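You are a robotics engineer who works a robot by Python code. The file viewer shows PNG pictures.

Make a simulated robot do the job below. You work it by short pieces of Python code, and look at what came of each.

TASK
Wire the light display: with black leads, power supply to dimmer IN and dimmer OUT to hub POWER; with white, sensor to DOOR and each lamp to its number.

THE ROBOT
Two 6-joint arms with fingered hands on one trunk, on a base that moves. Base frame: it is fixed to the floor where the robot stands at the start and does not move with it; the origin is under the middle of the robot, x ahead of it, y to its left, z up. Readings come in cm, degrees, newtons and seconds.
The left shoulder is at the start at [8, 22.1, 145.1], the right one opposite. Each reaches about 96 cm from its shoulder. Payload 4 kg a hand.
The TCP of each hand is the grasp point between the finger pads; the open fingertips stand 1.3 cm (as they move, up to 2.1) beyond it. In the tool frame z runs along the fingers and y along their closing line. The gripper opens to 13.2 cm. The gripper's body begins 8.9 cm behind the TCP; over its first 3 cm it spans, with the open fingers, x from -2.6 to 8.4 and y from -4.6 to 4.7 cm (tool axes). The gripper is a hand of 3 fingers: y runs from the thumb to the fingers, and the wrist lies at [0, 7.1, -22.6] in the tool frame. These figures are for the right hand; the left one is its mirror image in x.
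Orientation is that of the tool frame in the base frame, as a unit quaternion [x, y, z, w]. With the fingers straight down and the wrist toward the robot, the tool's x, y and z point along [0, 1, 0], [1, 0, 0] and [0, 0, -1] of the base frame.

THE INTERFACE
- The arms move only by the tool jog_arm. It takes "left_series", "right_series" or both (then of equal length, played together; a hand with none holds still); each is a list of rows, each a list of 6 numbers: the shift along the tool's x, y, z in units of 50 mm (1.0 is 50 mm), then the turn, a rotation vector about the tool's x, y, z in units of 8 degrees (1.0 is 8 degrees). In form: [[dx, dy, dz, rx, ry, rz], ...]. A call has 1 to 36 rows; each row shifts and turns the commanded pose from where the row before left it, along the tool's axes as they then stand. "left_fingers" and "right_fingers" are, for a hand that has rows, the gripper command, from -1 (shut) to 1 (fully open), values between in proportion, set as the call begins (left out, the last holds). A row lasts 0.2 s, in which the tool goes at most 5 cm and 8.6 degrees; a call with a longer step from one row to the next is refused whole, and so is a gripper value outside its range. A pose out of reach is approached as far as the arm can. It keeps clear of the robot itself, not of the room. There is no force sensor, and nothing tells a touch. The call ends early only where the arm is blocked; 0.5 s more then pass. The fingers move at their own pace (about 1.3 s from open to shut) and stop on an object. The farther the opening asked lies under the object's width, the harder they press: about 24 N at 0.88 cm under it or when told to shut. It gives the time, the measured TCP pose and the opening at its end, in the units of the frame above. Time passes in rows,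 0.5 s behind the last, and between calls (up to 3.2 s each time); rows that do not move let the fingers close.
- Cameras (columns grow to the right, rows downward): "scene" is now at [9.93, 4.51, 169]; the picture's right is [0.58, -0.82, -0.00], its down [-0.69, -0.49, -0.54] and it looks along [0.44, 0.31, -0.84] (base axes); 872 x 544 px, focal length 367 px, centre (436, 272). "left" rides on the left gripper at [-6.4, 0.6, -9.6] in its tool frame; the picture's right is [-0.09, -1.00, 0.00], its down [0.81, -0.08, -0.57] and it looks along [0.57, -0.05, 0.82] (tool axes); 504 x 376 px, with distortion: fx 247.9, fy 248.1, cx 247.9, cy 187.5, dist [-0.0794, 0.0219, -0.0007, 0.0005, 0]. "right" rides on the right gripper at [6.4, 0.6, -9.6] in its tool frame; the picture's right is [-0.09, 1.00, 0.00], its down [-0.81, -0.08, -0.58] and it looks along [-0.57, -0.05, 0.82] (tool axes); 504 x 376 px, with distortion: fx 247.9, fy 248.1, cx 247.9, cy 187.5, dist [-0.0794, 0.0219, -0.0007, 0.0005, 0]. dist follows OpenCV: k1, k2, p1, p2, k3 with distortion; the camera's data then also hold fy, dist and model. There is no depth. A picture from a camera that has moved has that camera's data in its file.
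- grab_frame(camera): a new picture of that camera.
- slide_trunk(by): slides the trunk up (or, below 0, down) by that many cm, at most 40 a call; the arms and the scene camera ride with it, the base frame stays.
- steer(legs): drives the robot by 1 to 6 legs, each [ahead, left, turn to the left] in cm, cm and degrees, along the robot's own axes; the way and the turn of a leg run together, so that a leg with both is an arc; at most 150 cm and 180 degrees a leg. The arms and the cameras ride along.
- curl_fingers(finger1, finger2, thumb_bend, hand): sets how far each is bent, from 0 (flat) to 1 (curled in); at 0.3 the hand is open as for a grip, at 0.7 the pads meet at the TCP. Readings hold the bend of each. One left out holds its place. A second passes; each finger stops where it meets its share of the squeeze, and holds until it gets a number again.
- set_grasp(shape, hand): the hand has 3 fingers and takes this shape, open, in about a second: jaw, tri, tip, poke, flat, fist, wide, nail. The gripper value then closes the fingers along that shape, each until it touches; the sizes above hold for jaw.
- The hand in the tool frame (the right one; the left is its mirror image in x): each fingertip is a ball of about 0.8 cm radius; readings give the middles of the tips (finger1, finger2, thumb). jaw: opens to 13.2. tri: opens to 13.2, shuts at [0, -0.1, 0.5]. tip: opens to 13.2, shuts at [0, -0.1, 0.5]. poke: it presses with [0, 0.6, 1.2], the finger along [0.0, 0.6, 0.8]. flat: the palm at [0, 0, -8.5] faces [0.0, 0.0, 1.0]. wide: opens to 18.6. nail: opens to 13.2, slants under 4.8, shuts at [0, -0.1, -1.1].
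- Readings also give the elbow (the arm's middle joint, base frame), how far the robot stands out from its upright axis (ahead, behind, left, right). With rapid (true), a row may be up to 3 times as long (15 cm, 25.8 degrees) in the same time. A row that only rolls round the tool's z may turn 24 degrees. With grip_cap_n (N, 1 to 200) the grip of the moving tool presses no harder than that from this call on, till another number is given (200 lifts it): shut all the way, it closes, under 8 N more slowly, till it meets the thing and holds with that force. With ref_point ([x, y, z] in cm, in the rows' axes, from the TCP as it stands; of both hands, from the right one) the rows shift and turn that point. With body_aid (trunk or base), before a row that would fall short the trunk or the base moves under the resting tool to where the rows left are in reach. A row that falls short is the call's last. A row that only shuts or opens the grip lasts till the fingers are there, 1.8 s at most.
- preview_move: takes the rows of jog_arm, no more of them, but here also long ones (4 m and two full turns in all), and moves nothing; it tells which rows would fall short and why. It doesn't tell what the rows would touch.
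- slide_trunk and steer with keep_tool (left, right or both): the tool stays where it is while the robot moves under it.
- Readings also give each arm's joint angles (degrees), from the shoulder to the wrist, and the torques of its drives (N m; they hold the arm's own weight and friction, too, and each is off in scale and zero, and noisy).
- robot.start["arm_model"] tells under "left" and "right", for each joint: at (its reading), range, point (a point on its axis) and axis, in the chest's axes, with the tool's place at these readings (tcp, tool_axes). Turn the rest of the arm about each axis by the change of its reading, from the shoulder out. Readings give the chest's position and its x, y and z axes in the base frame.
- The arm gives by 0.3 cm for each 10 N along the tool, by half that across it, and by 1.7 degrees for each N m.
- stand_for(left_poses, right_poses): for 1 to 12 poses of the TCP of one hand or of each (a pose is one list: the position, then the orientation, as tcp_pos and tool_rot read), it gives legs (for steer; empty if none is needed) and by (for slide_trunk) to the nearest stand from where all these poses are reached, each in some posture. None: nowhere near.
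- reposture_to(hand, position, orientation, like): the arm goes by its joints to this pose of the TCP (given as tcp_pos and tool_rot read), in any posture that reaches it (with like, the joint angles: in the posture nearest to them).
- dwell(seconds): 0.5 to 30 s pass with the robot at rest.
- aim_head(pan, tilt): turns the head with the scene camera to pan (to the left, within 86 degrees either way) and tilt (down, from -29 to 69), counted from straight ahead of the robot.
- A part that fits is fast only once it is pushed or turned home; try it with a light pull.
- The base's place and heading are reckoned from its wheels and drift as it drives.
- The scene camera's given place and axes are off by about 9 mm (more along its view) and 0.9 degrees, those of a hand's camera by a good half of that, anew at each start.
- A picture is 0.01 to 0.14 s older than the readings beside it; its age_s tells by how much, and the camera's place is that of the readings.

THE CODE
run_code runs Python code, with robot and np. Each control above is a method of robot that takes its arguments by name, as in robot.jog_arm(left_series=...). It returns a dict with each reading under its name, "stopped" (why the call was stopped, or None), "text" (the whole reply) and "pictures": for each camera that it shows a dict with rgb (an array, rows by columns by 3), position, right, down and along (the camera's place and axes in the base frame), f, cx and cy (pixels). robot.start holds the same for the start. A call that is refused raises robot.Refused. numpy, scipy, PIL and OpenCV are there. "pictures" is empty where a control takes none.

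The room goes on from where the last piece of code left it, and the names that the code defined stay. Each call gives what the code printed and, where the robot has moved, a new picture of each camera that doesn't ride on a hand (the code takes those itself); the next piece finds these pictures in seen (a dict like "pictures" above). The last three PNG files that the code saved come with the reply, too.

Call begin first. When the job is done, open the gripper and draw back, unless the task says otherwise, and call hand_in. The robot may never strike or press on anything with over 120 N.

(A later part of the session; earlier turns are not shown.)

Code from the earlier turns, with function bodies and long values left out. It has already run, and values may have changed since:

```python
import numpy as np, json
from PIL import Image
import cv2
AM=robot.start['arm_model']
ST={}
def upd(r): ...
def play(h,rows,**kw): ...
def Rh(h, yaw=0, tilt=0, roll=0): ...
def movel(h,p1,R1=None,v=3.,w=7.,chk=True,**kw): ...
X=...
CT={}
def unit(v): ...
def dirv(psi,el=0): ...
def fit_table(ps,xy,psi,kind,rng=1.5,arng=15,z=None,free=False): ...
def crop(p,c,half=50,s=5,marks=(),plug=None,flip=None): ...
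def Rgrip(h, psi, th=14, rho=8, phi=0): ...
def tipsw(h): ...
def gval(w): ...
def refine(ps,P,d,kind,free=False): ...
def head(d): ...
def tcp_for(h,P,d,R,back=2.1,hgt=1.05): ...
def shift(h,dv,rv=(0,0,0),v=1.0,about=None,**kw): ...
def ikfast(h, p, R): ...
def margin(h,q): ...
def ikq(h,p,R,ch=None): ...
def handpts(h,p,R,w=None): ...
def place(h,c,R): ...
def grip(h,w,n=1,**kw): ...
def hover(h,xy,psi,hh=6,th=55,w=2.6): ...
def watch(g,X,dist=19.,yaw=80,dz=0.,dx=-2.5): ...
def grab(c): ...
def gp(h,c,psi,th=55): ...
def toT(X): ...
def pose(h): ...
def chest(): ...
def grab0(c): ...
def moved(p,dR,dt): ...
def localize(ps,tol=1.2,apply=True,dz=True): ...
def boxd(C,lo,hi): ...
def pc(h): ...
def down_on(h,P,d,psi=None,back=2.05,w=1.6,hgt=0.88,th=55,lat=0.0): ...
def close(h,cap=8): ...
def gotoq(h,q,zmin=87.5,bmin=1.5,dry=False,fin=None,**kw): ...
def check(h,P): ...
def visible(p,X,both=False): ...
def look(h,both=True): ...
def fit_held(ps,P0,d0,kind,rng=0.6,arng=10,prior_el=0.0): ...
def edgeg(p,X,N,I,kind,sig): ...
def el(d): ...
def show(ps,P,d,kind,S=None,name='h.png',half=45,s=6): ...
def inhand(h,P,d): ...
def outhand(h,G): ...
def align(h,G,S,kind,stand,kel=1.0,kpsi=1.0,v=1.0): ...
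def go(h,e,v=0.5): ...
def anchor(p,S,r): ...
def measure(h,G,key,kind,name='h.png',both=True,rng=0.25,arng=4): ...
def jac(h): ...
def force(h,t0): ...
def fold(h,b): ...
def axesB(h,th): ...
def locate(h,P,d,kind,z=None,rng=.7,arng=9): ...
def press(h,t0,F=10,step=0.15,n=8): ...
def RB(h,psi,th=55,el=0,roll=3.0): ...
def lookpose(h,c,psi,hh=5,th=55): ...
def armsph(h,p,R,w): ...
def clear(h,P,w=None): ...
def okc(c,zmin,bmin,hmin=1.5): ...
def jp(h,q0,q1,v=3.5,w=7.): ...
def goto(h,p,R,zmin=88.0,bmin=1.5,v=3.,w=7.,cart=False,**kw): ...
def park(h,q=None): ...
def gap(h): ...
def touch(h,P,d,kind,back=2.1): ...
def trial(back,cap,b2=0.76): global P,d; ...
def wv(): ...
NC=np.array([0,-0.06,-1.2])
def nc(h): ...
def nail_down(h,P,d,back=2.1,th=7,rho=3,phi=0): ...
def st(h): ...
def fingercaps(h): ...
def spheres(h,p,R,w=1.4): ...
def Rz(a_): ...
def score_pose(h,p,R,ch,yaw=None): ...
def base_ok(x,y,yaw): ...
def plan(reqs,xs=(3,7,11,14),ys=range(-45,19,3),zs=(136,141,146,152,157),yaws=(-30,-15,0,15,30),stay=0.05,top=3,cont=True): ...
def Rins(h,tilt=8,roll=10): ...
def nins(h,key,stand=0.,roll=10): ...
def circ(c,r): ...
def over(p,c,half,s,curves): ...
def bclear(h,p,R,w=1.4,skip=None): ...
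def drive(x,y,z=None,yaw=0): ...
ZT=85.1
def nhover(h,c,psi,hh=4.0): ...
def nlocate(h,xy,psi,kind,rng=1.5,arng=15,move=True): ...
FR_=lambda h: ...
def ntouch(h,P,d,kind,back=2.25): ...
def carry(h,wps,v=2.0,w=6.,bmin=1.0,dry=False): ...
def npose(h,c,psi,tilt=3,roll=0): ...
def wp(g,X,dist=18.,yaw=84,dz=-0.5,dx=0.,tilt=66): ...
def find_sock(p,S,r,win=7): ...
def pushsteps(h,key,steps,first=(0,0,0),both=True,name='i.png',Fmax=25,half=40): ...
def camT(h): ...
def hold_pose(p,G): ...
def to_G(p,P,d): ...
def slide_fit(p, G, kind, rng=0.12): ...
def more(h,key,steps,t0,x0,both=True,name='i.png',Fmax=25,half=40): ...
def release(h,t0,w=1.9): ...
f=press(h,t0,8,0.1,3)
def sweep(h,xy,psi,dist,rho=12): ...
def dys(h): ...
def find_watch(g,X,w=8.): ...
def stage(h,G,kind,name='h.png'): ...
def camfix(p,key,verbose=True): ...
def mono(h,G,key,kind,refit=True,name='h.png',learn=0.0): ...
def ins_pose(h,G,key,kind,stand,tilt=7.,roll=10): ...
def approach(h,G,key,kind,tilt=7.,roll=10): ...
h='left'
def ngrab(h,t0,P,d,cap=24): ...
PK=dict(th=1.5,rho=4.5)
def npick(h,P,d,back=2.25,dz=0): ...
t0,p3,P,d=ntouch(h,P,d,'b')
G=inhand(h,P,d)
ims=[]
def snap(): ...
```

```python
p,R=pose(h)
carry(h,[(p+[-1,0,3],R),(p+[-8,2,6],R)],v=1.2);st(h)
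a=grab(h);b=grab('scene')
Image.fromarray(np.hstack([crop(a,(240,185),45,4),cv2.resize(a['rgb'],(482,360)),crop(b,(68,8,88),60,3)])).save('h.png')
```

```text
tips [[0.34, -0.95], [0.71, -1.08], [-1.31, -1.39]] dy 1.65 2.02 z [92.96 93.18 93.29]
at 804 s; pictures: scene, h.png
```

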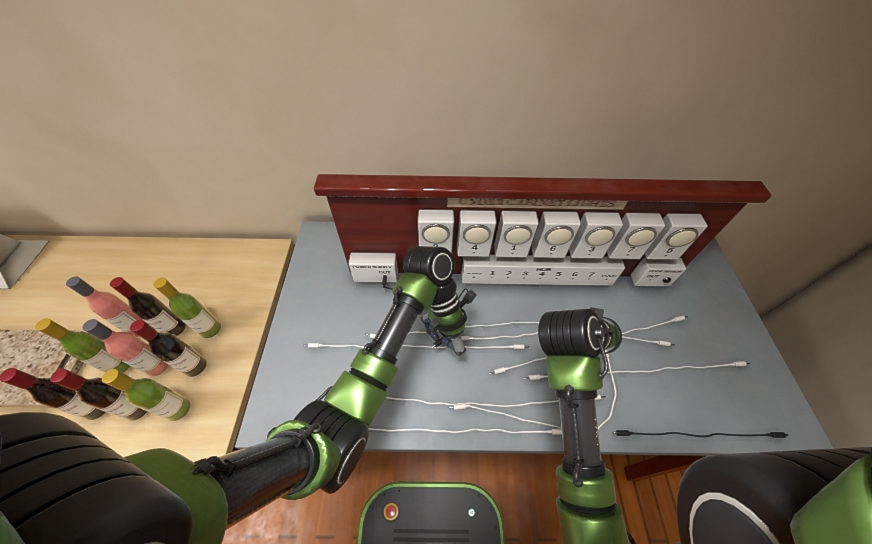

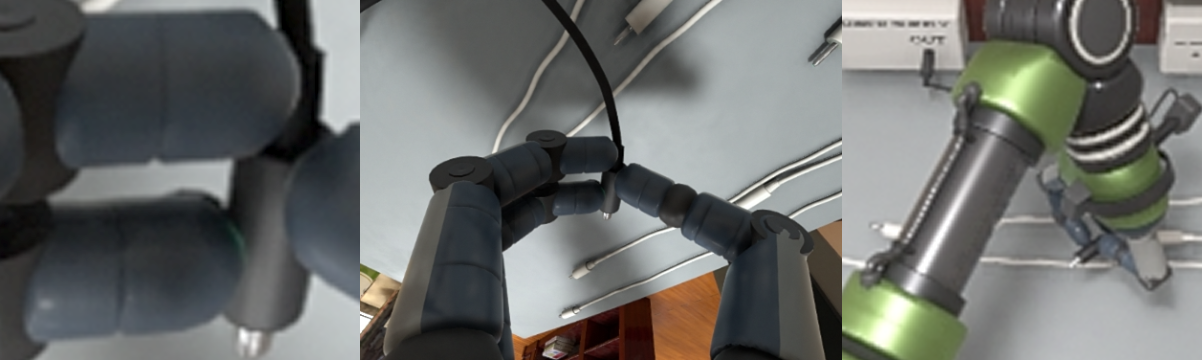

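```python
print(np.array(AM['left']['range']),np.array(AM['right']['range']))
def pk(h,xy,psi,dz=0): return npick(h,np.array([xy[0],xy[1],0.])+2.25*dirv(psi),dirv(psi),dz=dz)
for hh in('left','right'):
  for ch in((14.3,3,146.6),(14,-20,146.6),(14,18,150)):
    for xy in((70,-3),(57,5)):
        out=[]
        for ps_ in range(0,360,20):
            m,q=score_pose(*pk(hh,xy,ps_),ch);out.append('%d:%s'%(ps_,'--' if q is None else '%d/%d'%(q[6],m)))
        print(hh,ch,xy,' '.join(out))
```

```text
[[-107.  107.]
 [ -66.  124.]
 [   0.    0.]
 [   2.  147.]
 [-164.  164.]
 [-115.  115.]
 [-172.  172.]] [[-107.  107.]
 [ -66.  124.]
 [   0.    0.]
 [   2.  147.]
 [-164.  164.]
 [-115.  115.]
 [-172.  172.]]
left (14.3, 3, 146.6) (70, -3) 0:-55/12 20:-36/13 40:-17/3 60:-- 80:-- 100:32/4 120:51/14 140:69/21 160:87/23 180:105/22 200:125/22 220:148/20 240:175/-3 260:-157/14 280:-132/14 300:-110/12 320:-91/12 340:-73/11
left (14.3, 3, 146.6) (57, 5) 0:-62/4 20:-44/-3 40:-24/-9 60:-2/-11 80:19/-10 100:39/-6 120:58/0 140:75/9 160:92/20 180:108/25 200:127/24 220:149/22 240:174/-2 260:-158/13 280:-134/13 300:-113/11 320:-96/10 340:-79/10
left (14, -20, 146.6) (70, -3) 0:-80/21 20:-63/11 40:-45/3 60:-26/-1 80:-6/-4 100:14/-4 120:34/0 140:53/5 160:70/13 180:87/22 200:104/33 220:123/43 240:144/27 260:169/2 280:-163/8 300:-138/33 320:-116/36 340:-98/32
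left (14, -20, 146.6) (57, 5) 0:-90/21 20:-74/10 40:-57/0 60:-38/-7 80:-18/-12 100:3/-14 120:25/-12 140:46/-6 160:64/1 180:80/11 200:96/22 220:113/33 240:132/35 260:155/16 280:-177/-5 300:-150/21 320:-127/34 340:-107/33
left (14, 18, 150) (70, -3) 0:-- 20:-- 40:-- 60:-- 80:-- 100:-- 120:-- 140:-- 160:-- 180:-- 200:-- 220:-- 240:-- 260:-- 280:-- 300:-- 320:-- 340:--
left (14, 18, 150) (57, 5) 0:-43/-1 20:-25/0 40:-6/1 60:11/3 80:30/5 100:48/7 120:65/8 140:82/9 160:99/9 180:118/8 200:140/7 220:166/4 240:-164/2 260:-137/0 280:-114/-1 300:-95/-2 320:-78/-3 340:-61/-2
right (14.3, 3, 146.6) (70, -3) 0:-69/16 20:-86/23 40:-104/24 60:-124/25 80:-147/24 100:-173/-1 120:159/12 140:136/34 160:115/35 180:97/30 200:80/20 220:63/11 240:45/4 260:26/0 280:6/-2 300:-13/-1 320:-33/1 340:-51/8
right (14.3, 3, 146.6) (57, 5) 0:-58/3 20:-75/6 40:-91/6 60:-109/7 80:-129/9 100:-152/11 120:-179/-7 140:155/16 160:132/19 180:113/21 200:96/21 220:79/12 240:62/3 260:44/-4 280:24/-9 300:2/-10 320:-19/-9 340:-39/-4
right (14, -20, 146.6) (70, -3) 0:-- 20:-- 40:-- 60:-95/5 80:-117/6 100:-142/7 120:-172/0 140:157/11 160:130/13 180:106/14 200:-- 220:-- 240:-- 260:-- 280:-- 300:-- 320:-- 340:--
right (14, -20, 146.6) (57, 5) 0:-- 20:-- 40:-67/-9 60:-86/-9 80:-105/-9 100:-127/-7 120:-152/-5 140:179/-7 160:151/-1 180:126/0 200:105/0 220:86/0 240:66/0 260:-- 280:-- 300:-- 320:-- 340:--
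right (14, 18, 150) (70, -3) 0:-81/28 20:-99/39 40:-118/42 60:-141/30 80:-169/2 100:162/9 120:136/35 140:115/44 160:97/35 180:80/24 200:63/15 220:46/8 240:27/4 260:9/1 280:-10/1 300:-28/4 320:-47/10 340:-64/18
right (14, 18, 150) (57, 5) 0:-71/16 20:-88/25 40:-105/26 60:-125/28 80:-150/21 100:-179/-7 120:152/19 140:128/37 160:109/37 180:92/26 200:76/15 220:60/5 240:42/-1 260:23/-6 280:2/-8 300:-17/-6 320:-37/-1 340:-55/6
at 804 s; pictures: none, as the robot has not moved
```

```python
def axview(g,X,psi,dists=(15,17,19,21),w=8.):
    ch=chest()[0];out=[]
    for dist in dists:
        for dyaw in(0,10,-10,20,-20):
            for tilt in(55,48,42,62):
                for dz in(0,-1):
                    R=Rh(g,psi+180+dyaw,tilt);cam=np.array(X)+dist*dirv(psi)+[0,0,dz];p=cam-R@CT[g][0];m,q=score_pose(g,p,R,ch)
                    if m>3: out.append((min(m,10)-dist-0.1*abs(dyaw)-0.1*abs(tilt-55),p,R,(dist,dyaw,tilt,dz,m)))
    out.sort(key=lambda o:-o[0])
    for o in out:
        c=clear(g,[o[1:3]],w)
        if okc(c,87.3,1.2,1.5): print(o[3],c);return g,o[1],o[2]
R1=Rgrip(h,210,1.5,4.5,3);c=np.array([67,1,94.5])
carry(h,[(c-R1@NC,R1)],v=1.5);st(h)
w_=axview('right',nc(h),210)
if w_ is not None:
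    grip('right',8.0);goto(*w_);upd(robot.dwell(seconds=.5))
    a=grab(h);b=grab('right')
    Image.fromarray(np.hstack([crop(a,(240,185),45,6),crop(b,nc(h),45,6)[::-1,::-1],cv2.resize(a['rgb'],(724,540))])).save('h.png')
```

```text
tips [[0.34, -0.95], [0.71, -1.08], [-1.31, -1.39]] dy 1.65 2.02 z [94.18 94.42 94.52]
(15, 10, 55, -1, np.float64(18.80610959374582)) [ 90.9  12.4 -30.4   6.6   1.8]
at 813 s; pictures: scene, h.png
```

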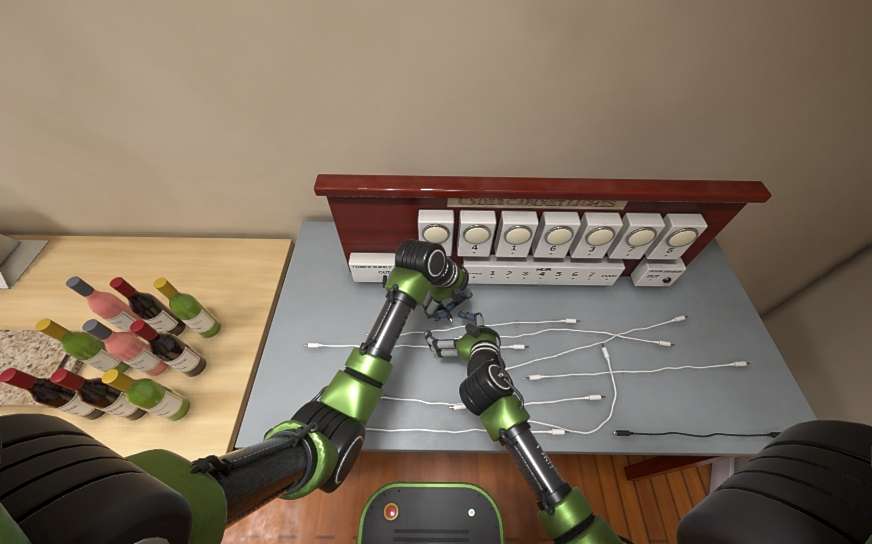

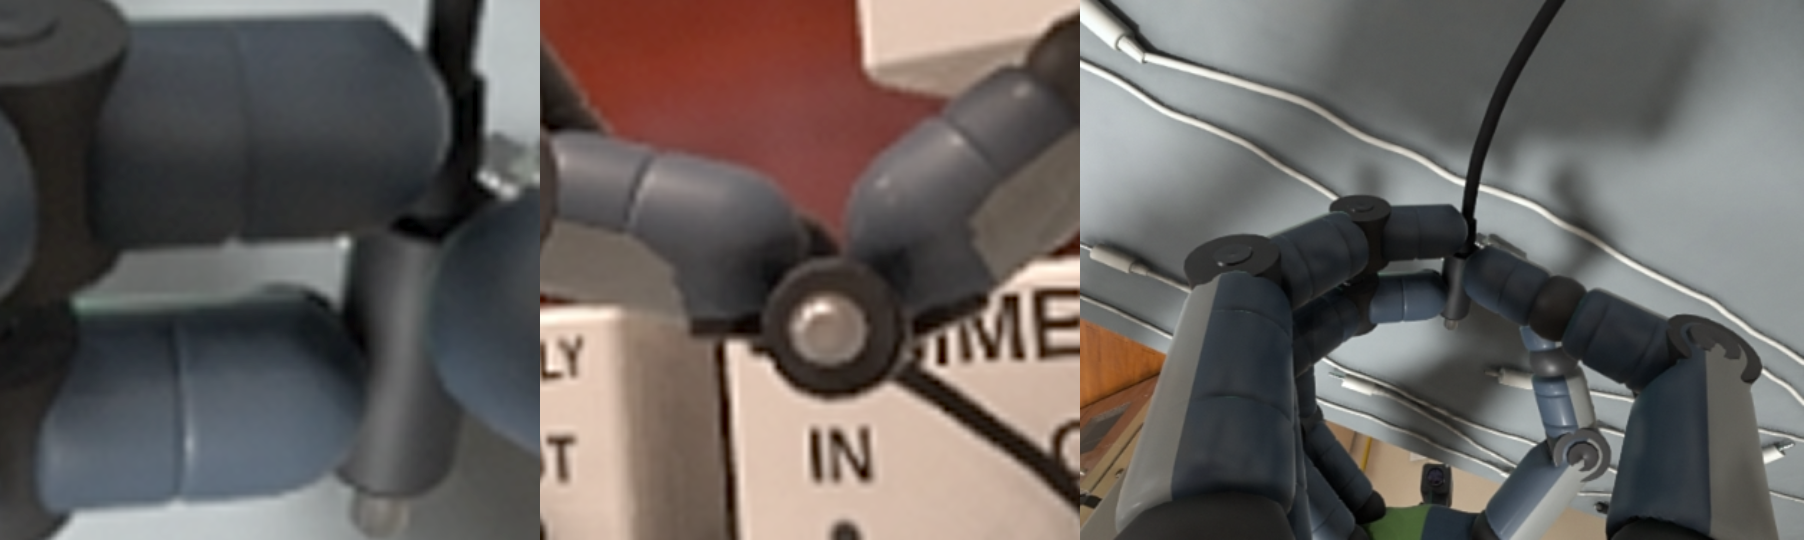

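```python
R1=Rgrip(h,210,1.5,4.5,3);c=np.array([71.3,1.0,ZT+1.05+1.2])
carry(h,[(c+[0,0,5]-R1@NC,R1),(c-R1@NC,R1)],v=1.5);st(h)
t0=np.array(ST[h+'_joint torques']);shift(h,(0,0,-0.4));f=press(h,t0,1.5,0.1);print(f);st(h)
grip(h,1.9,6,grip_cap_n=5);st(h)
X=np.array([71.3,1.0,ZT+0.6])
for dz in(3.0,3.5,4,4.5):
    Rw=Rh('right',40,50);cam=X+16*dirv(210)+[0,0,dz];pw=cam-Rw@CT['right'][0]
    cl=clear('right',[(pw,Rw)],8);print(dz,cl,score_pose('right',pw,Rw,chest()[0])[0])
    if cl[0]>86.6 and cl[4]>1: break
movel('right',pw,Rw,v=1.5);upd(robot.dwell(seconds=.5))
a=grab(h);b=grab('right')
Image.fromarray(np.hstack([crop(a,(240,185),45,6),crop(b,nc(h),45,6)[::-1,::-1],cv2.resize(a['rgb'],(724,540))])).save('h.png')
```

```text
Traceback (most recent call last):
  File "code117", line 2, in <module>
    carry(h,[(c+[0,0,5]-R1@NC,R1),(c-R1@NC,R1)],v=1.5);st(h)
    ~~~~~^^^^^^^^^^^^^^^^^^^^^^^^^^^^^^^^^^^^^^^^^^^^^
  File "code75", line 7, in carry
    if e>0.3 or c[1]<bmin or c[4]<1: raise RuntimeError('carry %s %s %s'%(e,q,c))
                                     ^^^^^^^^^^^^^^^^^^^^^^^^^^^^^^^^^^^^^^^^^^^^
RuntimeError: carry 0 [-22.125  21.665   0.     68.003  26.587 -64.525 133.171] [86.5  0.6 -5.2 26.8  2.5]
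at 813 s; pictures: none, as the robot has not moved
```

```python
R1=Rgrip(h,207,1.5,4.5,3);c=np.array([70.5,1.0,ZT+1.05+1.2])
print(bclear(h,c-R1@NC,R1,0.5),bclear(h,c+[0,0,5]-R1@NC,R1,0.5))
carry(h,[(c+[-1,0,3]-R1@NC,R1),(c-R1@NC,R1)],v=1.5);st(h)
t0=np.array(ST[h+'_joint torques']);shift(h,(0,0,-0.4));f=press(h,t0,1.5,0.1);print(f);st(h)
grip(h,1.9,6,grip_cap_n=5);st(h)
X=np.array([70.5,1.0,ZT+0.6])
for dz in(3.0,3.5,4,4.5):
    Rw=Rh('right',37,50);cam=X+16*dirv(207)+[0,0,dz];pw=cam-Rw@CT['right'][0]
    cl=clear('right',[(pw,Rw)],8);print(dz,cl,score_pose('right',pw,Rw,chest()[0])[0])
    if cl[0]>86.6 and cl[4]>1: break
else: raise RuntimeError('no view')
movel('right',pw,Rw,v=1.5);upd(robot.dwell(seconds=.5))
a=grab(h);b=grab('right')
Image.fromarray(np.hstack([crop(a,(240,185),45,6),crop(b,nc(h),45,6)[::-1,::-1],cv2.resize(a['rgb'],(724,540))])).save('h.png')
```

```text
(1.36, 18) (1.21, 18)
tips [[0.36, -0.89], [0.71, -1.08], [-1.31, -1.39]] dy 1.67 2.02 z [87.09 87.37 87.48]
[ 0.14  -0.618 -3.261]
tips [[0.3, -1.05], [0.71, -1.08], [-1.31, -1.39]] dy 1.61 2.02 z [86.48 86.61 86.73]
tips [[1.77, -1.05], [1.76, -1.09], [-1.95, -1.14]] dy 3.72 3.71 z [86.16 86.26 85.99]
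3.0 [ 85.2  10.2 -28.4   6.5   1.4] 19.462552705277208
3.5 [ 85.7  10.2 -28.4   6.5   1.4] 19.461394767962833
4 [ 86.2  10.2 -28.5   6.5   1.4] 19.460236776336657
4.5 [ 86.7  10.2 -28.5   6.5   1.6] 19.459078730395788
at 824 s; pictures: scene, h.png
```

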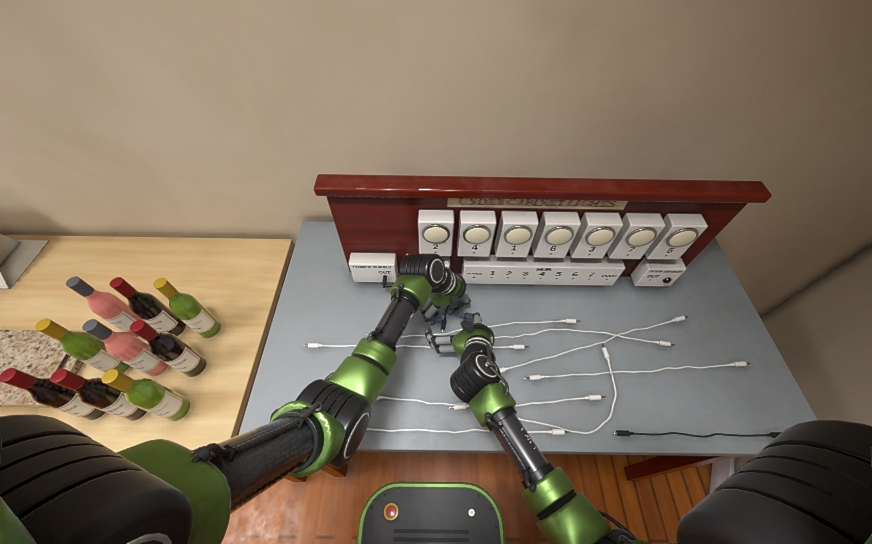

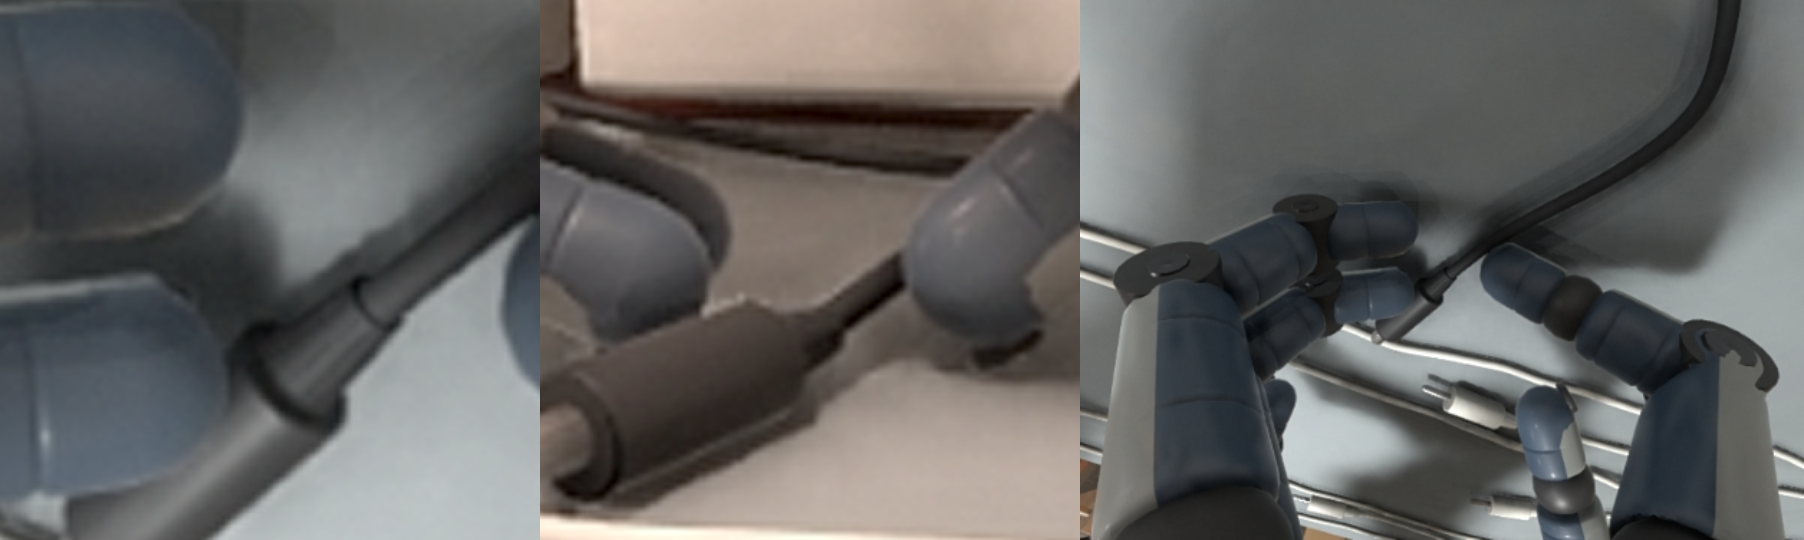

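```python
shift(h,(0,0,3),v=1.5);upd(robot.dwell(seconds=.5))
p=grab(h);P,d,s_=fit_table([p],(68.3,1.0),165,'b',rng=2.0,arng=21);print(P,head(d),s_)
shift('right',(-2.5,1,1.5),v=1.5)
P,d,p2=nlocate(h,(P-1.3*d)[:2],head(d),'b',rng=0.6,arng=6)
Image.fromarray(np.hstack([crop(p2,P,60,5,plug=(P,d,'b')),cv2.resize(p2['rgb'],(804,600))])).save('h.png')
```

```text
[66.162 -0.096 85.65 ] 179.5953720456855 35.73405838012695
plug [66.15 -0.13 85.65] psi 178.9 fit 35 clear (2.78, 18) margin 25
at 829 s; pictures: scene, h.png
```

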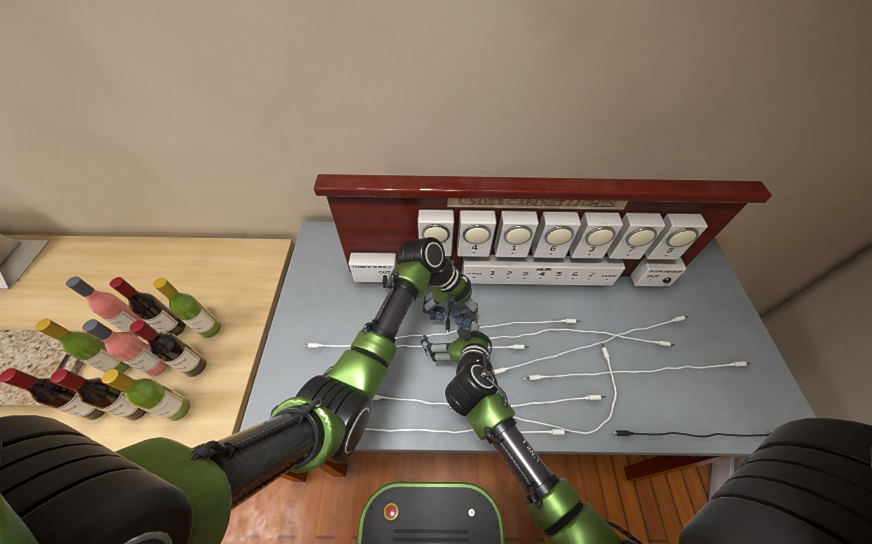

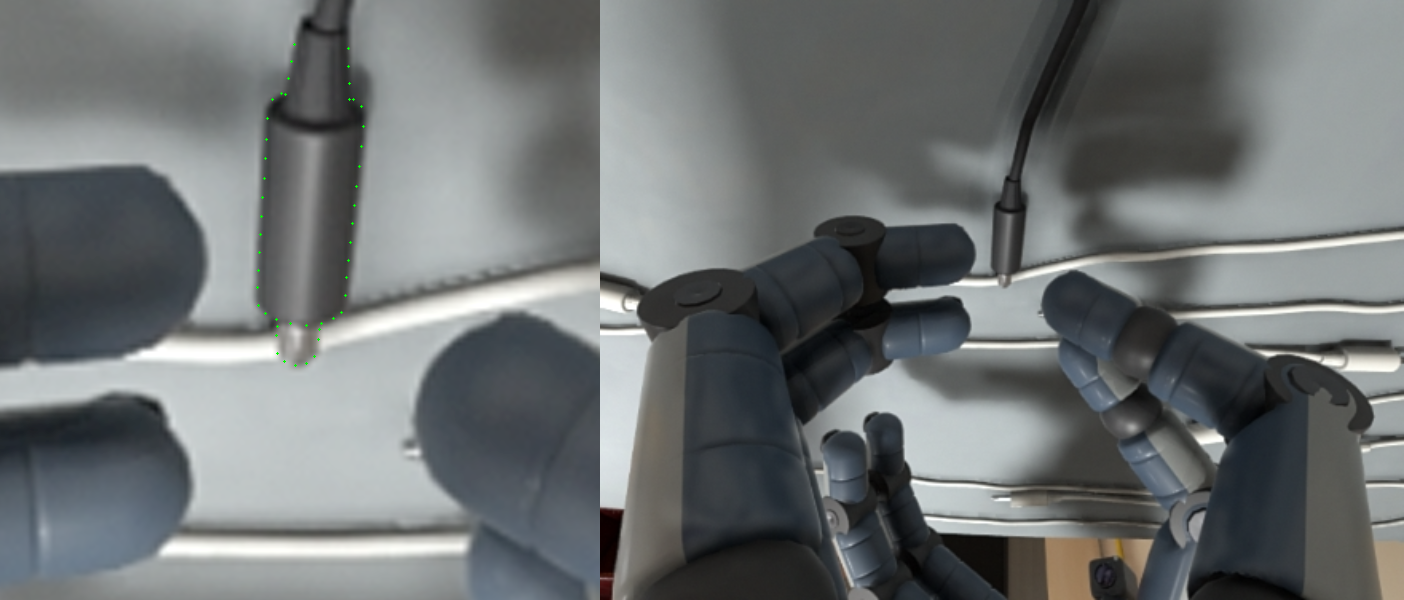

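```python
X=np.array([68.4,-0.15,ZT+0.6]);Rw=Rh('right',12,50);cam=X+17*dirv(181)+[0,0,4.6];pw=cam-Rw@CT['right'][0]
print(clear('right',[(pw,Rw)],8),score_pose('right',pw,Rw,chest()[0])[0]);movel('right',pw,Rw,v=1.5)
PK.update(th=1.0,rho=3.5)
t0,p3,P,d=ntouch(h,P,d,'b');st(h)
ims=[]
def snap():
    st(h);print('   F',force(h,t0).round(1),ST[h+'_bend']);ims.append(np.vstack([crop(grab(h),(240,185),36,5),crop(grab('right'),nc(h),30,6)[::-1,::-1]]))
snap()
play(h,[[0]*6]*6,**{h+'_fingers':-1},grip_cap_n=200);snap()
for dz in(0.3,0.5,2.5):
    shift(h,(0,0,dz),v=0.3 if dz<1 else 0.8);snap()
Image.fromarray(np.hstack(ims)).save('h.png')
```

```text
[ 86.8  15.  -27.4  10.6   2.8] 2.2348976833169445
touch F [ 0.5  1.1 -5.6] z [86.02 86.1  85.99] back 2.21 lat -0.20 dpsi 0.3 fit 32
tips [[1.77, -1.05], [1.76, -1.09], [-1.84, -1.22]] dy 3.61 3.60 z [86.02 86.1  85.99]
tips [[1.77, -1.05], [1.76, -1.09], [-1.84, -1.22]] dy 3.61 3.60 z [86.02 86.1  85.99]
   F [ 0.5  1.1 -5.6] [0.7, 0.7, 0.49]
tips [[0.96, -1.16], [1.06, -0.97], [-1.08, -1.34]] dy 2.04 2.14 z [86.03 85.89 86.1 ]
   F [-0.7  0.5 -3.3] [0.74, 0.73, 0.56]
tips [[0.92, -1.09], [1.06, -0.97], [-1.08, -1.34]] dy 2.00 2.14 z [86.08 86.02 86.23]
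   F [-0.8  0.9 -0.2] [0.74, 0.73, 0.56]
tips [[0.88, -1.0], [0.96, -1.0], [-1.03, -1.37]] dy 1.91 1.99 z [86.48 86.54 86.76]
   F [-0.6  0.6  1.1] [0.74, 0.73, 0.57]
tips [[0.83, -0.99], [0.96, -1.0], [-0.92, -1.34]] dy 1.75 1.88 z [88.85 88.91 89.11]
   F [-0.5  0.8  1.6] [0.74, 0.73, 0.57]
at 841 s; pictures: scene, h.png
```

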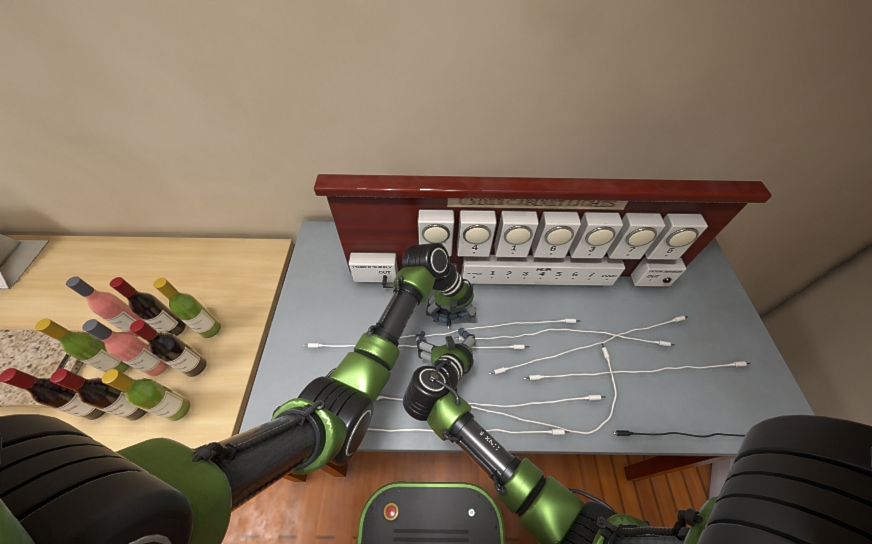

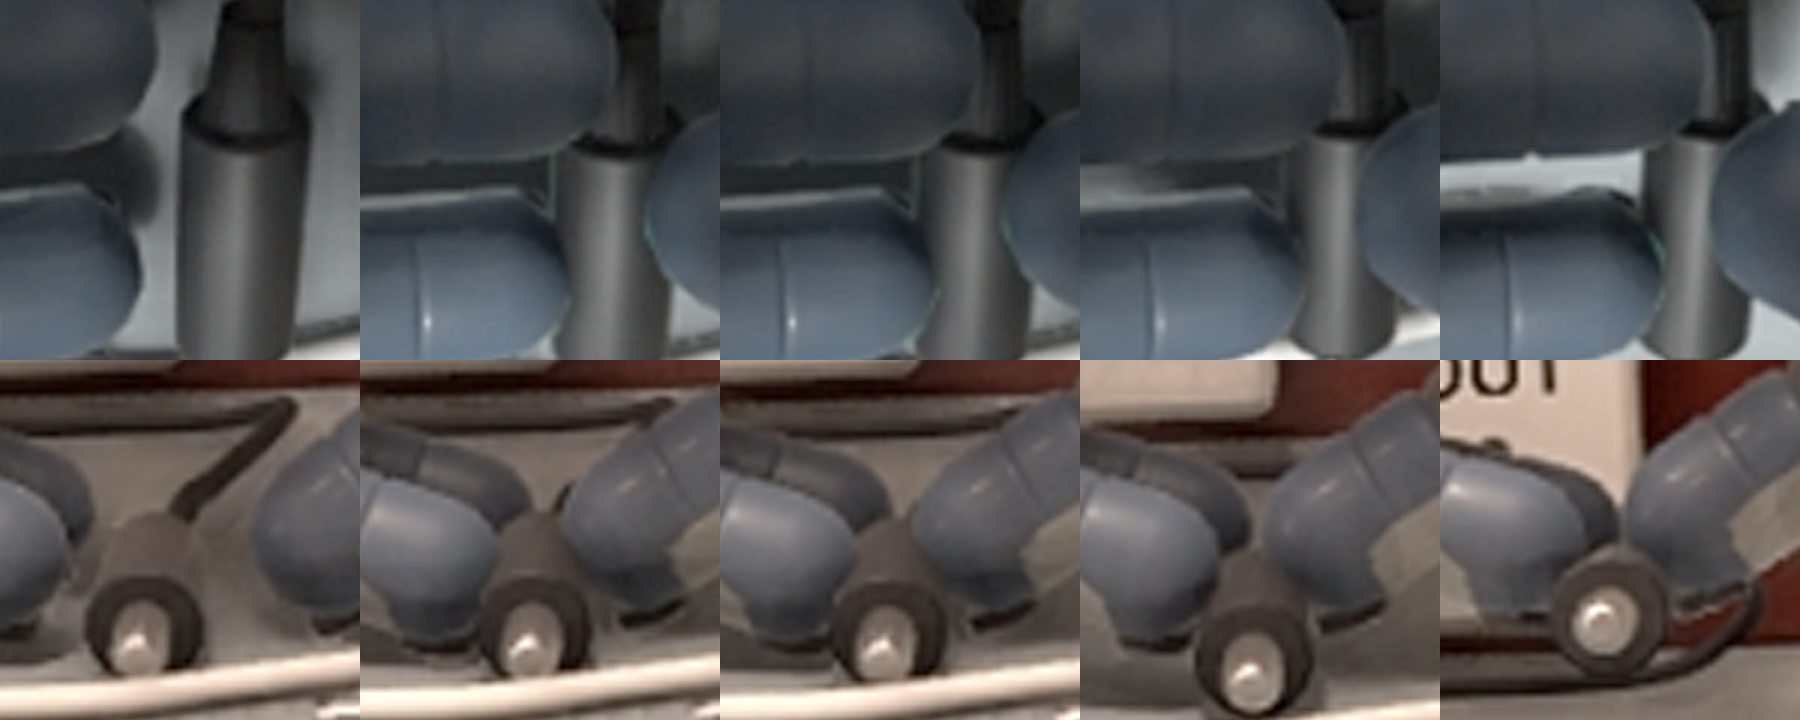

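```python
ims=[]
def snap():
    st(h);print('   ',ST[h+'_bend'],ST[h+'_width']);ims.append(np.vstack([crop(grab(h),(240,185),36,5),crop(grab('right'),nc(h),22,8)[::-1,::-1][:352,:352].repeat(1,0) if False else cv2.resize(crop(grab('right'),nc(h),22,8)[::-1,::-1],(360,360))]))
shift(h,(0,0,-1.2),v=0.6);snap()
upd(robot.dwell(seconds=5));snap()
play(h,[[0]*6]*6,**{h+'_fingers':-1},grip_cap_n=24);snap()
play(h,[[0]*6]*6,**{h+'_fingers':-1},grip_cap_n=200);snap()
upd(robot.dwell(seconds=5));snap()
Image.fromarray(np.hstack(ims)).save('h.png');print(ST['text'])
```

```text
tips [[0.83, -0.99], [0.96, -1.0], [-0.92, -1.34]] dy 1.75 1.88 z [87.85 87.92 88.11]
    [0.74, 0.73, 0.57] 0.24
tips [[0.83, -0.99], [0.96, -1.0], [-1.01, -1.24]] dy 1.84 1.97 z [87.82 87.89 87.98]
    [0.74, 0.74, 0.57] 0.19
tips [[0.83, -0.99], [0.96, -1.0], [-1.01, -1.24]] dy 1.84 1.97 z [87.82 87.89 87.98]
    [0.74, 0.74, 0.57] 0.17
tips [[0.83, -0.99], [0.96, -1.0], [-0.97, -1.13]] dy 1.80 1.93 z [87.82 87.89 87.87]
    [0.74, 0.74, 0.57] 0.13
tips [[0.83, -0.99], [0.96, -1.0], [-0.97, -1.13]] dy 1.80 1.93 z [87.82 87.89 87.87]
    [0.74, 0.74, 0.57] 0.13
time: 854.5
left_tcp_pos: [42.0, 53.98, 86.8]
left_tool_rot: [-0.405, 0.914, 0.025, -0.022]
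left_width: 0.13
left_shape: nail
left_bend: [0.74, 0.74, 0.57]
left_fingertips: [[-1.23, 0.83, -0.99], [1.17, 0.96, -1.0], [-0.01, -0.97, -1.13]]
left_joint angles: [-23.1, 20.9, 0.0, 70.3, 35.1, -81.1, 106.2]
left_joint torques: [0.05, 16.64, -1.01, 8.42, 0.37, 0.05, 0.03]
left_elbow: [8.29, 40.94, 112.82]
right_tcp_pos: [37.52, 50.58, 88.96]
right_tool_rot: [-0.484, 0.767, 0.224, 0.357]
right_width: 8.13
right_shape: nail
right_bend: [0.46, 0.46, 0.45]
right_fingertips: [[1.23, 4.76, 0.5], [-1.18, 4.79, 0.54], [0.0, -4.89, 0.49]]
right_joint angles: [-46.3, -8.1, 0.0, 95.5, -60.8, -81.7, -30.2]
right_joint torques: [-1.21, 6.13, 0.3, 6.88, -0.96, 0.21, 0.13]
right_elbow: [28.75, 4.35, 108.69]
trunk travel left (down, up): [-71.7, 12.3]
robot x, y, heading: [6.04, 13.05, 52.5]
stands out: [63.6, 29.0, 31.5, 32.3]
chest position: [6.2, 13.1, 146.49]
chest axes: [[0.6087, 0.7934, -0.002], [-0.7934, 0.6087, 0.0002], [0.0014, 0.0014, 1.0]]
head pan, tilt: [0.0, 54.9]
at 855 s; pictures: scene, h.png
```

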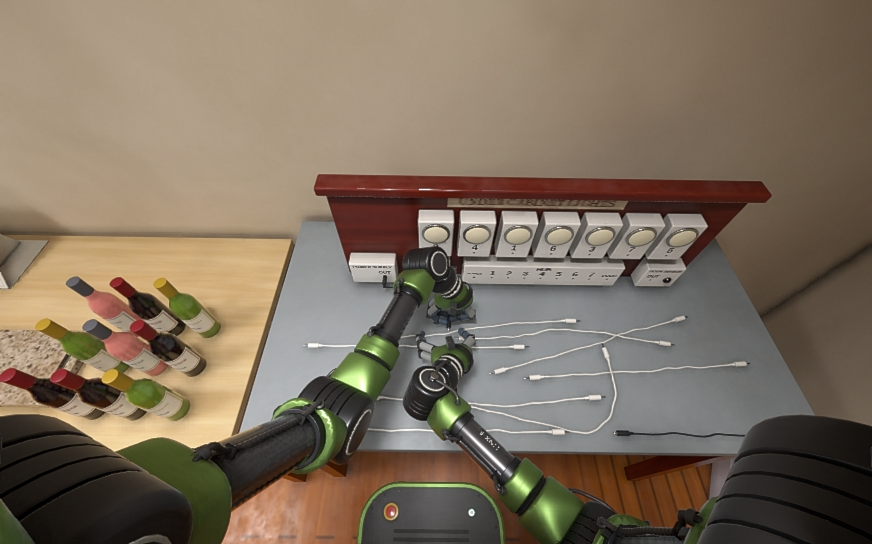

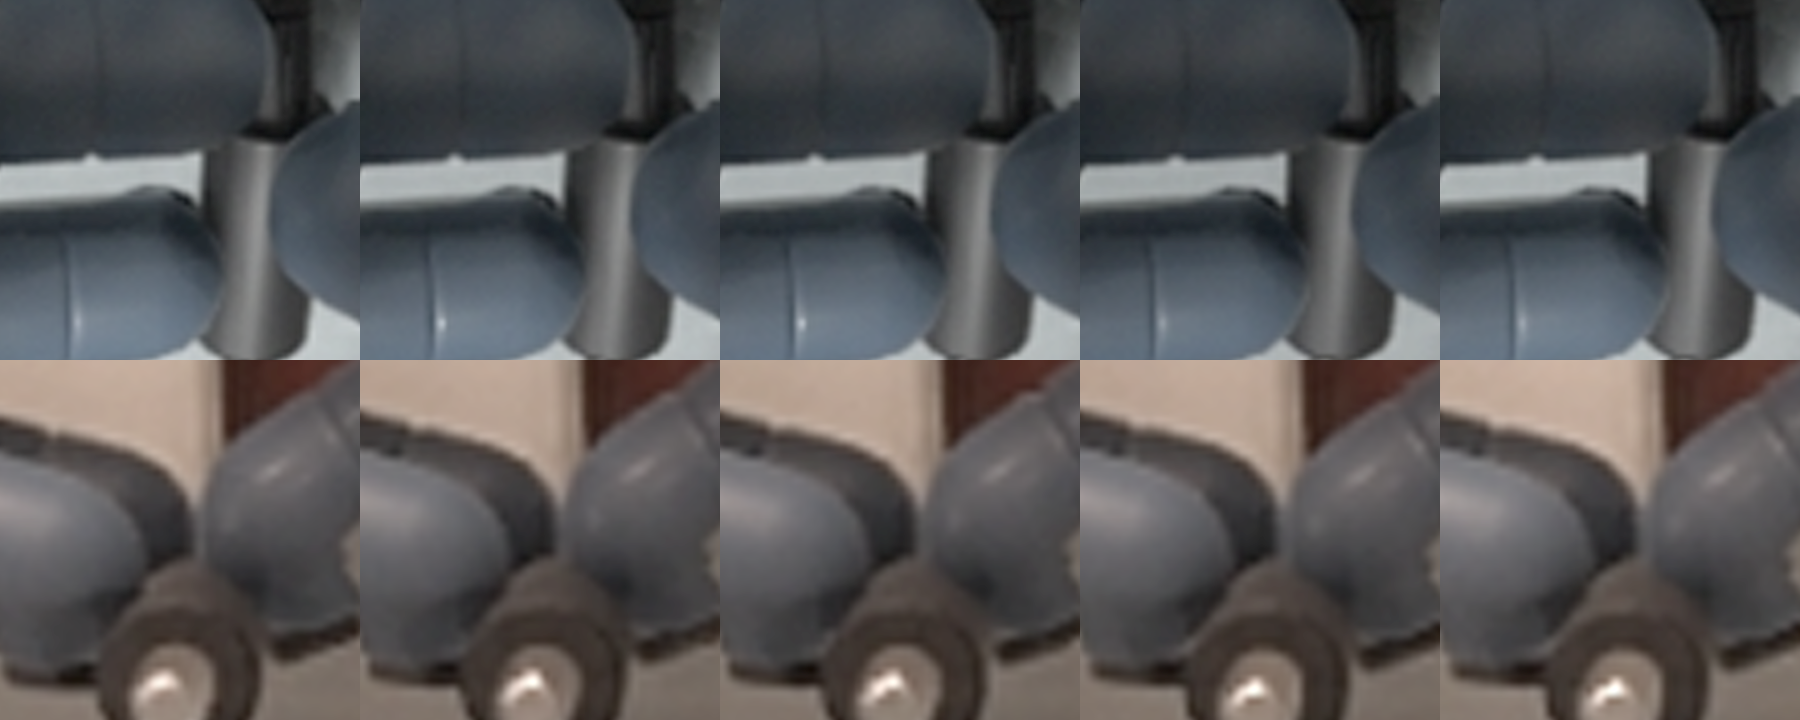

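```python
shift('right',(-6,-6,8),v=2.5);park('right')
for c in[(62,3,97),(66,3,97),(66,8,97),(66,12,97),(64,8,101),(66,14,100),(62,14,97)]:
    out=[]
    for ps_ in range(180,-1,-20):
        R1=Rgrip(h,ps_,3,4,3);m,q=score_pose(h,np.array(c)-R1@NC,R1,chest()[0]);out.append('%d:%s'%(ps_,'--' if q is None else '%d(%d,%d,%d)/%.0f'%(m,q[0],q[3],q[5],bclear(h,np.array(c)-R1@NC,R1,.5)[0])))
    print(c,' '.join(out))
st(h)
```

```text
(62, 3, 97) 180:17(-21,97,-97)/8 160:6(-22,93,-108)/9 140:-3(-22,89,-118)/10 120:-12(-24,86,-127)/9 100:-20(-26,83,-135)/9 80:-25(-28,82,-140)/10 60:-26(-30,83,-141)/11 40:-22(-32,85,-137)/13 20:-15(-34,88,-130)/14 0:-6(-35,92,-121)/15
(66, 3, 97) 180:18(-20,89,-96)/4 160:7(-20,85,-107)/5 140:-2(-21,80,-117)/6 120:-11(-22,77,-126)/5 100:-18(-24,74,-133)/5 80:-22(-26,73,-137)/6 60:-22(-28,74,-137)/7 40:-19(-30,76,-134)/9 20:-11(-32,80,-126)/11 0:-2(-33,84,-117)/11
(66, 8, 97) 180:14(-14,92,-100)/4 160:3(-14,88,-111)/5 140:-6(-16,84,-121)/6 120:-14(-17,81,-129)/5 100:-21(-19,79,-136)/5 80:-24(-21,78,-139)/6 60:-24(-23,80,-139)/7 40:-19(-25,82,-134)/9 20:-11(-27,86,-126)/10 0:-1(-28,90,-116)/11
(66, 12, 97) 180:11(-9,94,-103)/6 160:0(-10,90,-114)/5 140:-9(-11,86,-124)/6 120:-17(-13,83,-132)/5 100:-23(-15,82,-138)/5 80:-26(-17,82,-141)/6 60:-24(-19,83,-139)/7 40:-18(-21,86,-133)/9 20:-9(-23,89,-124)/10 0:0(-23,94,-114)/11
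(64, 8, 101) 180:8(-15,101,-106)/6 160:-1(-15,97,-116)/7 140:-11(-16,93,-126)/8 120:-21(-18,90,-136)/8 100:-28(-20,88,-143)/8 80:-32(-22,88,-147)/8 60:-31(-24,89,-146)/9 40:-26(-26,91,-141)/10 20:-17(-28,94,-132)/12 0:-7(-29,98,-122)/13
(66, 14, 100) 180:5(-7,98,-109)/7 160:-4(-8,94,-119)/6 140:-14(-9,91,-129)/6 120:-23(-11,88,-138)/6 100:-29(-13,87,-144)/5 80:-31(-15,87,-146)/6 60:-28(-17,88,-143)/7 40:-21(-19,91,-136)/9 20:-12(-20,95,-127)/10 0:-2(-21,99,-117)/12
(62, 14, 97) 180:8(-7,102,-106)/10 160:-2(-8,99,-117)/10 140:-12(-10,96,-127)/10 120:-20(-12,93,-135)/9 100:-27(-14,92,-142)/9 80:-29(-16,92,-144)/10 60:-27(-19,93,-142)/11 40:-20(-21,96,-135)/13 20:-11(-22,99,-126)/13 0:-1(-23,102,-116)/14
tips [[0.83, -0.99], [0.96, -1.0], [-0.97, -1.13]] dy 1.80 1.93 z [87.83 87.9  87.88]
at 860 s; pictures: scene
```

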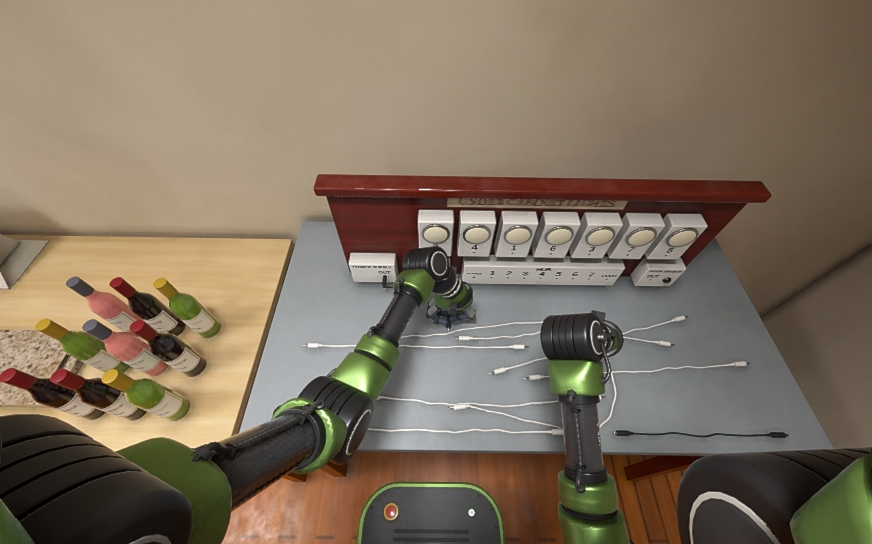

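```python
R1=Rgrip(h,200,1.0,3.5,3);c=np.array([56,3.5,ZT+1.05+1.0]);R0=pose(h)[1]
carry(h,[(pose(h)[0]+[0,0,3],R0),(c+[0,0,3]-R1@NC,R1),(c-R1@NC,R1)],v=1.2);st(h)
t0=np.array(ST[h+'_joint torques']);shift(h,(0,0,-0.4));f=press(h,t0,1.5,0.1);print(f);st(h)
a=grab(h)
grip(h,1.7,7,grip_cap_n=5);shift(h,(0,0,3.5),v=1.5);upd(robot.dwell(seconds=.5))
p=grab(h);P,d,s_=fit_table([p],(55,3.2),200,'b',rng=2.0,arng=24);print(P,head(d),s_)
Image.fromarray(np.hstack([cv2.resize(a['rgb'],(804,600)),cv2.resize(p['rgb'],(804,600))])).save('h.png')
S_=plan([npick('right',P,d),nins('right','DIN',0),nins('right','DIN',4)])
```

```text
tips [[0.89, -1.13], [0.98, -1.08], [-0.97, -1.13]] dy 1.86 1.95 z [87.07 87.07 86.97]
[ 0.137 -0.693 -2.926]
tips [[0.89, -1.13], [0.98, -1.08], [-0.97, -1.13]] dy 1.86 1.95 z [86.51 86.51 86.41]
[53.65   3.069 85.65 ] -176.98491933239976 40.112098693847656
[ 16.2  14.2   2.9 146.5   0.5] [[-25, 1, 93, 35, -83, 109], [-30, 42, 39, -30, -89, -58], [-32, 33, 55, -30, -96, -60]]
[ 16.2  14.2   2.9 146.    0.5] [[-25, 1, 94, 35, -84, 109], [-30, 41, 41, -30, -90, -58], [-32, 33, 56, -30, -96, -60]]
[ 15.9  14.    3.  146.    0. ] [[-25, 1, 94, 35, -84, 109], [-30, 42, 39, -30, -89, -58], [-32, 33, 55, -30, -96, -60]]
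at 871 s; pictures: scene, h.png
```

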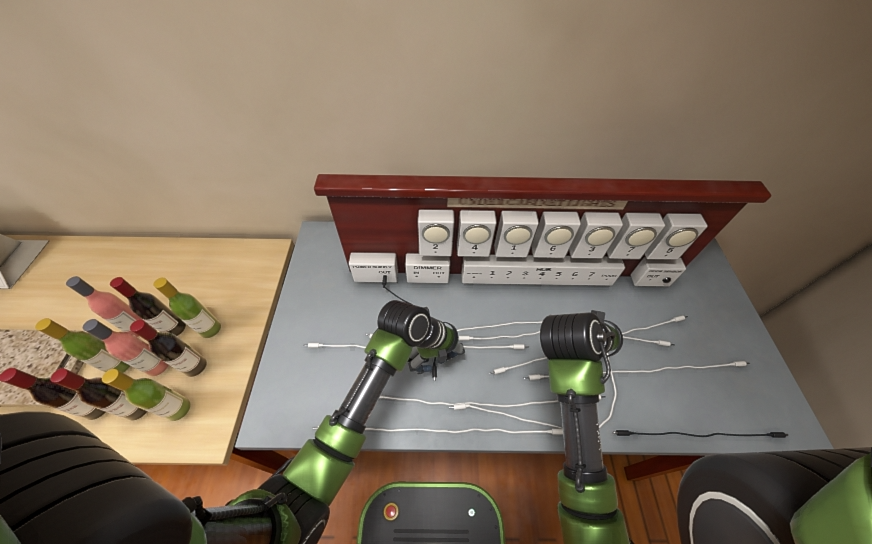

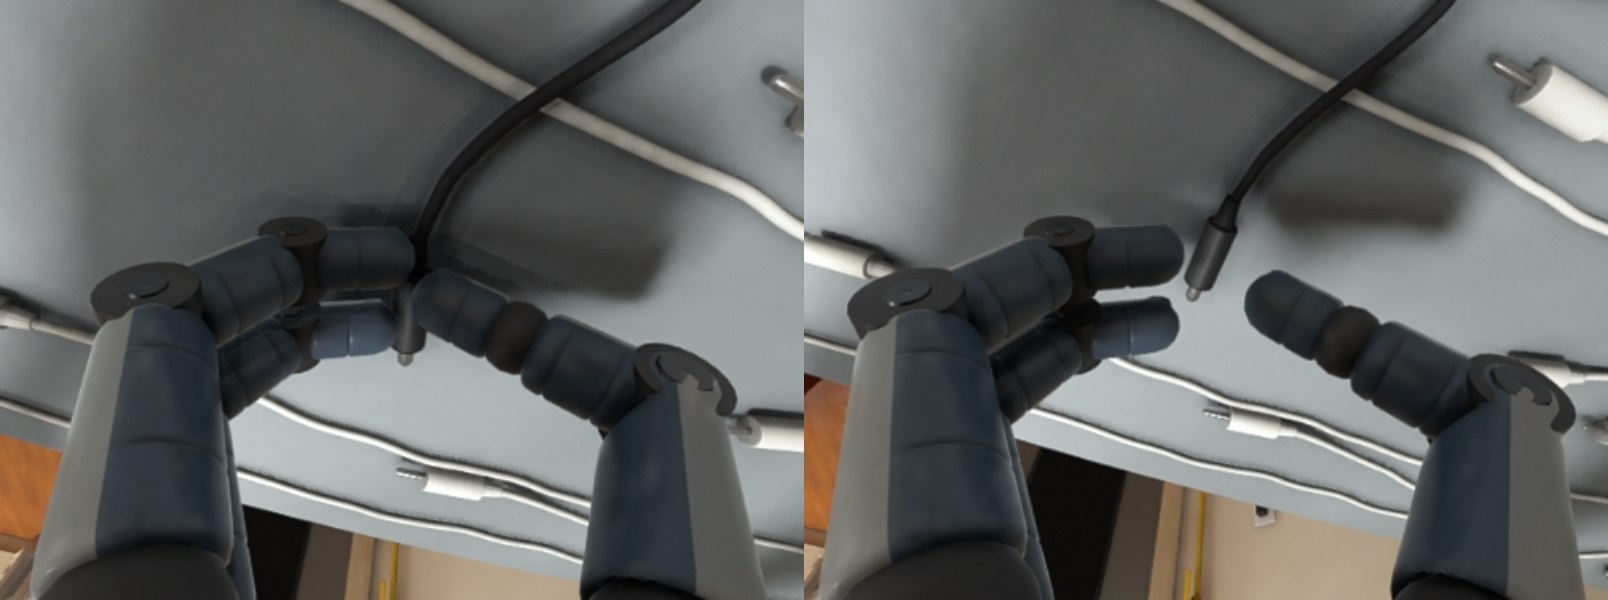

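```python
held_left=a
Pb,db=P,d
shift(h,(-2,8,6),v=2.5)
CAL={}
for w in(1.0,0.6,0.25):
    grip(h,w,7,grip_cap_n=24);CAL[w]=grab(h);print(w,ST[h+'_width'],ST[h+'_bend']);st(h)
for c_ in(3,8,16,24,200):
    play(h,[[0]*6]*7,**{h+'_fingers':-1},grip_cap_n=c_);CAL['c%d'%c_]=grab(h);print(c_,ST[h+'_width'],ST[h+'_bend']);st(h)
ims=[cv2.resize(q['rgb'][120:300,10:490],None,fx=1.8,fy=1.8,interpolation=cv2.INTER_CUBIC) for q in list(CAL.values())+[held_left,held_left]]
ims=[(255*(i/255.)**0.6).astype(np.uint8) for i in ims]
Image.fromarray(np.vstack([np.hstack(ims[i:i+2]) for i in range(0,10,2)])).save('h.png')
```

```text
1.0 0.91 [0.72, 0.72, 0.54]
tips [[1.26, -1.07], [1.34, -1.11], [-1.33, -1.17]] dy 2.59 2.67 z [95.61 95.69 95.57]
0.6 0.63 [0.73, 0.73, 0.55]
tips [[1.08, -1.17], [1.12, -1.09], [-1.24, -1.2]] dy 2.32 2.36 z [95.69 95.66 95.61]
0.25 0.0 [0.77, 0.77, 0.62]
tips [[0.28, -1.08], [0.26, -1.15], [-0.35, -1.42]] dy 0.63 0.61 z [95.56 95.67 95.88]
3 0.0 [0.76, 0.76, 0.62]
tips [[0.45, -1.09], [0.34, -1.07], [-0.38, -1.25]] dy 0.83 0.72 z [95.58 95.6  95.71]
8 0.0 [0.76, 0.76, 0.62]
tips [[0.45, -1.09], [0.34, -1.07], [-0.38, -1.25]] dy 0.83 0.72 z [95.58 95.6  95.71]
16 0.0 [0.76, 0.76, 0.62]
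tips [[0.45, -1.09], [0.34, -1.07], [-0.28, -1.33]] dy 0.73 0.62 z [95.58 95.6  95.79]
24 0.0 [0.77, 0.77, 0.62]
tips [[0.29, -1.05], [0.35, -1.08], [-0.4, -1.43]] dy 0.69 0.75 z [95.53 95.6  95.89]
200 0.0 [0.77, 0.77, 0.62]
tips [[0.29, -1.05], [0.35, -1.08], [-0.4, -1.43]] dy 0.69 0.75 z [95.53 95.6  95.89]
at 892 s; pictures: scene, h.png
```

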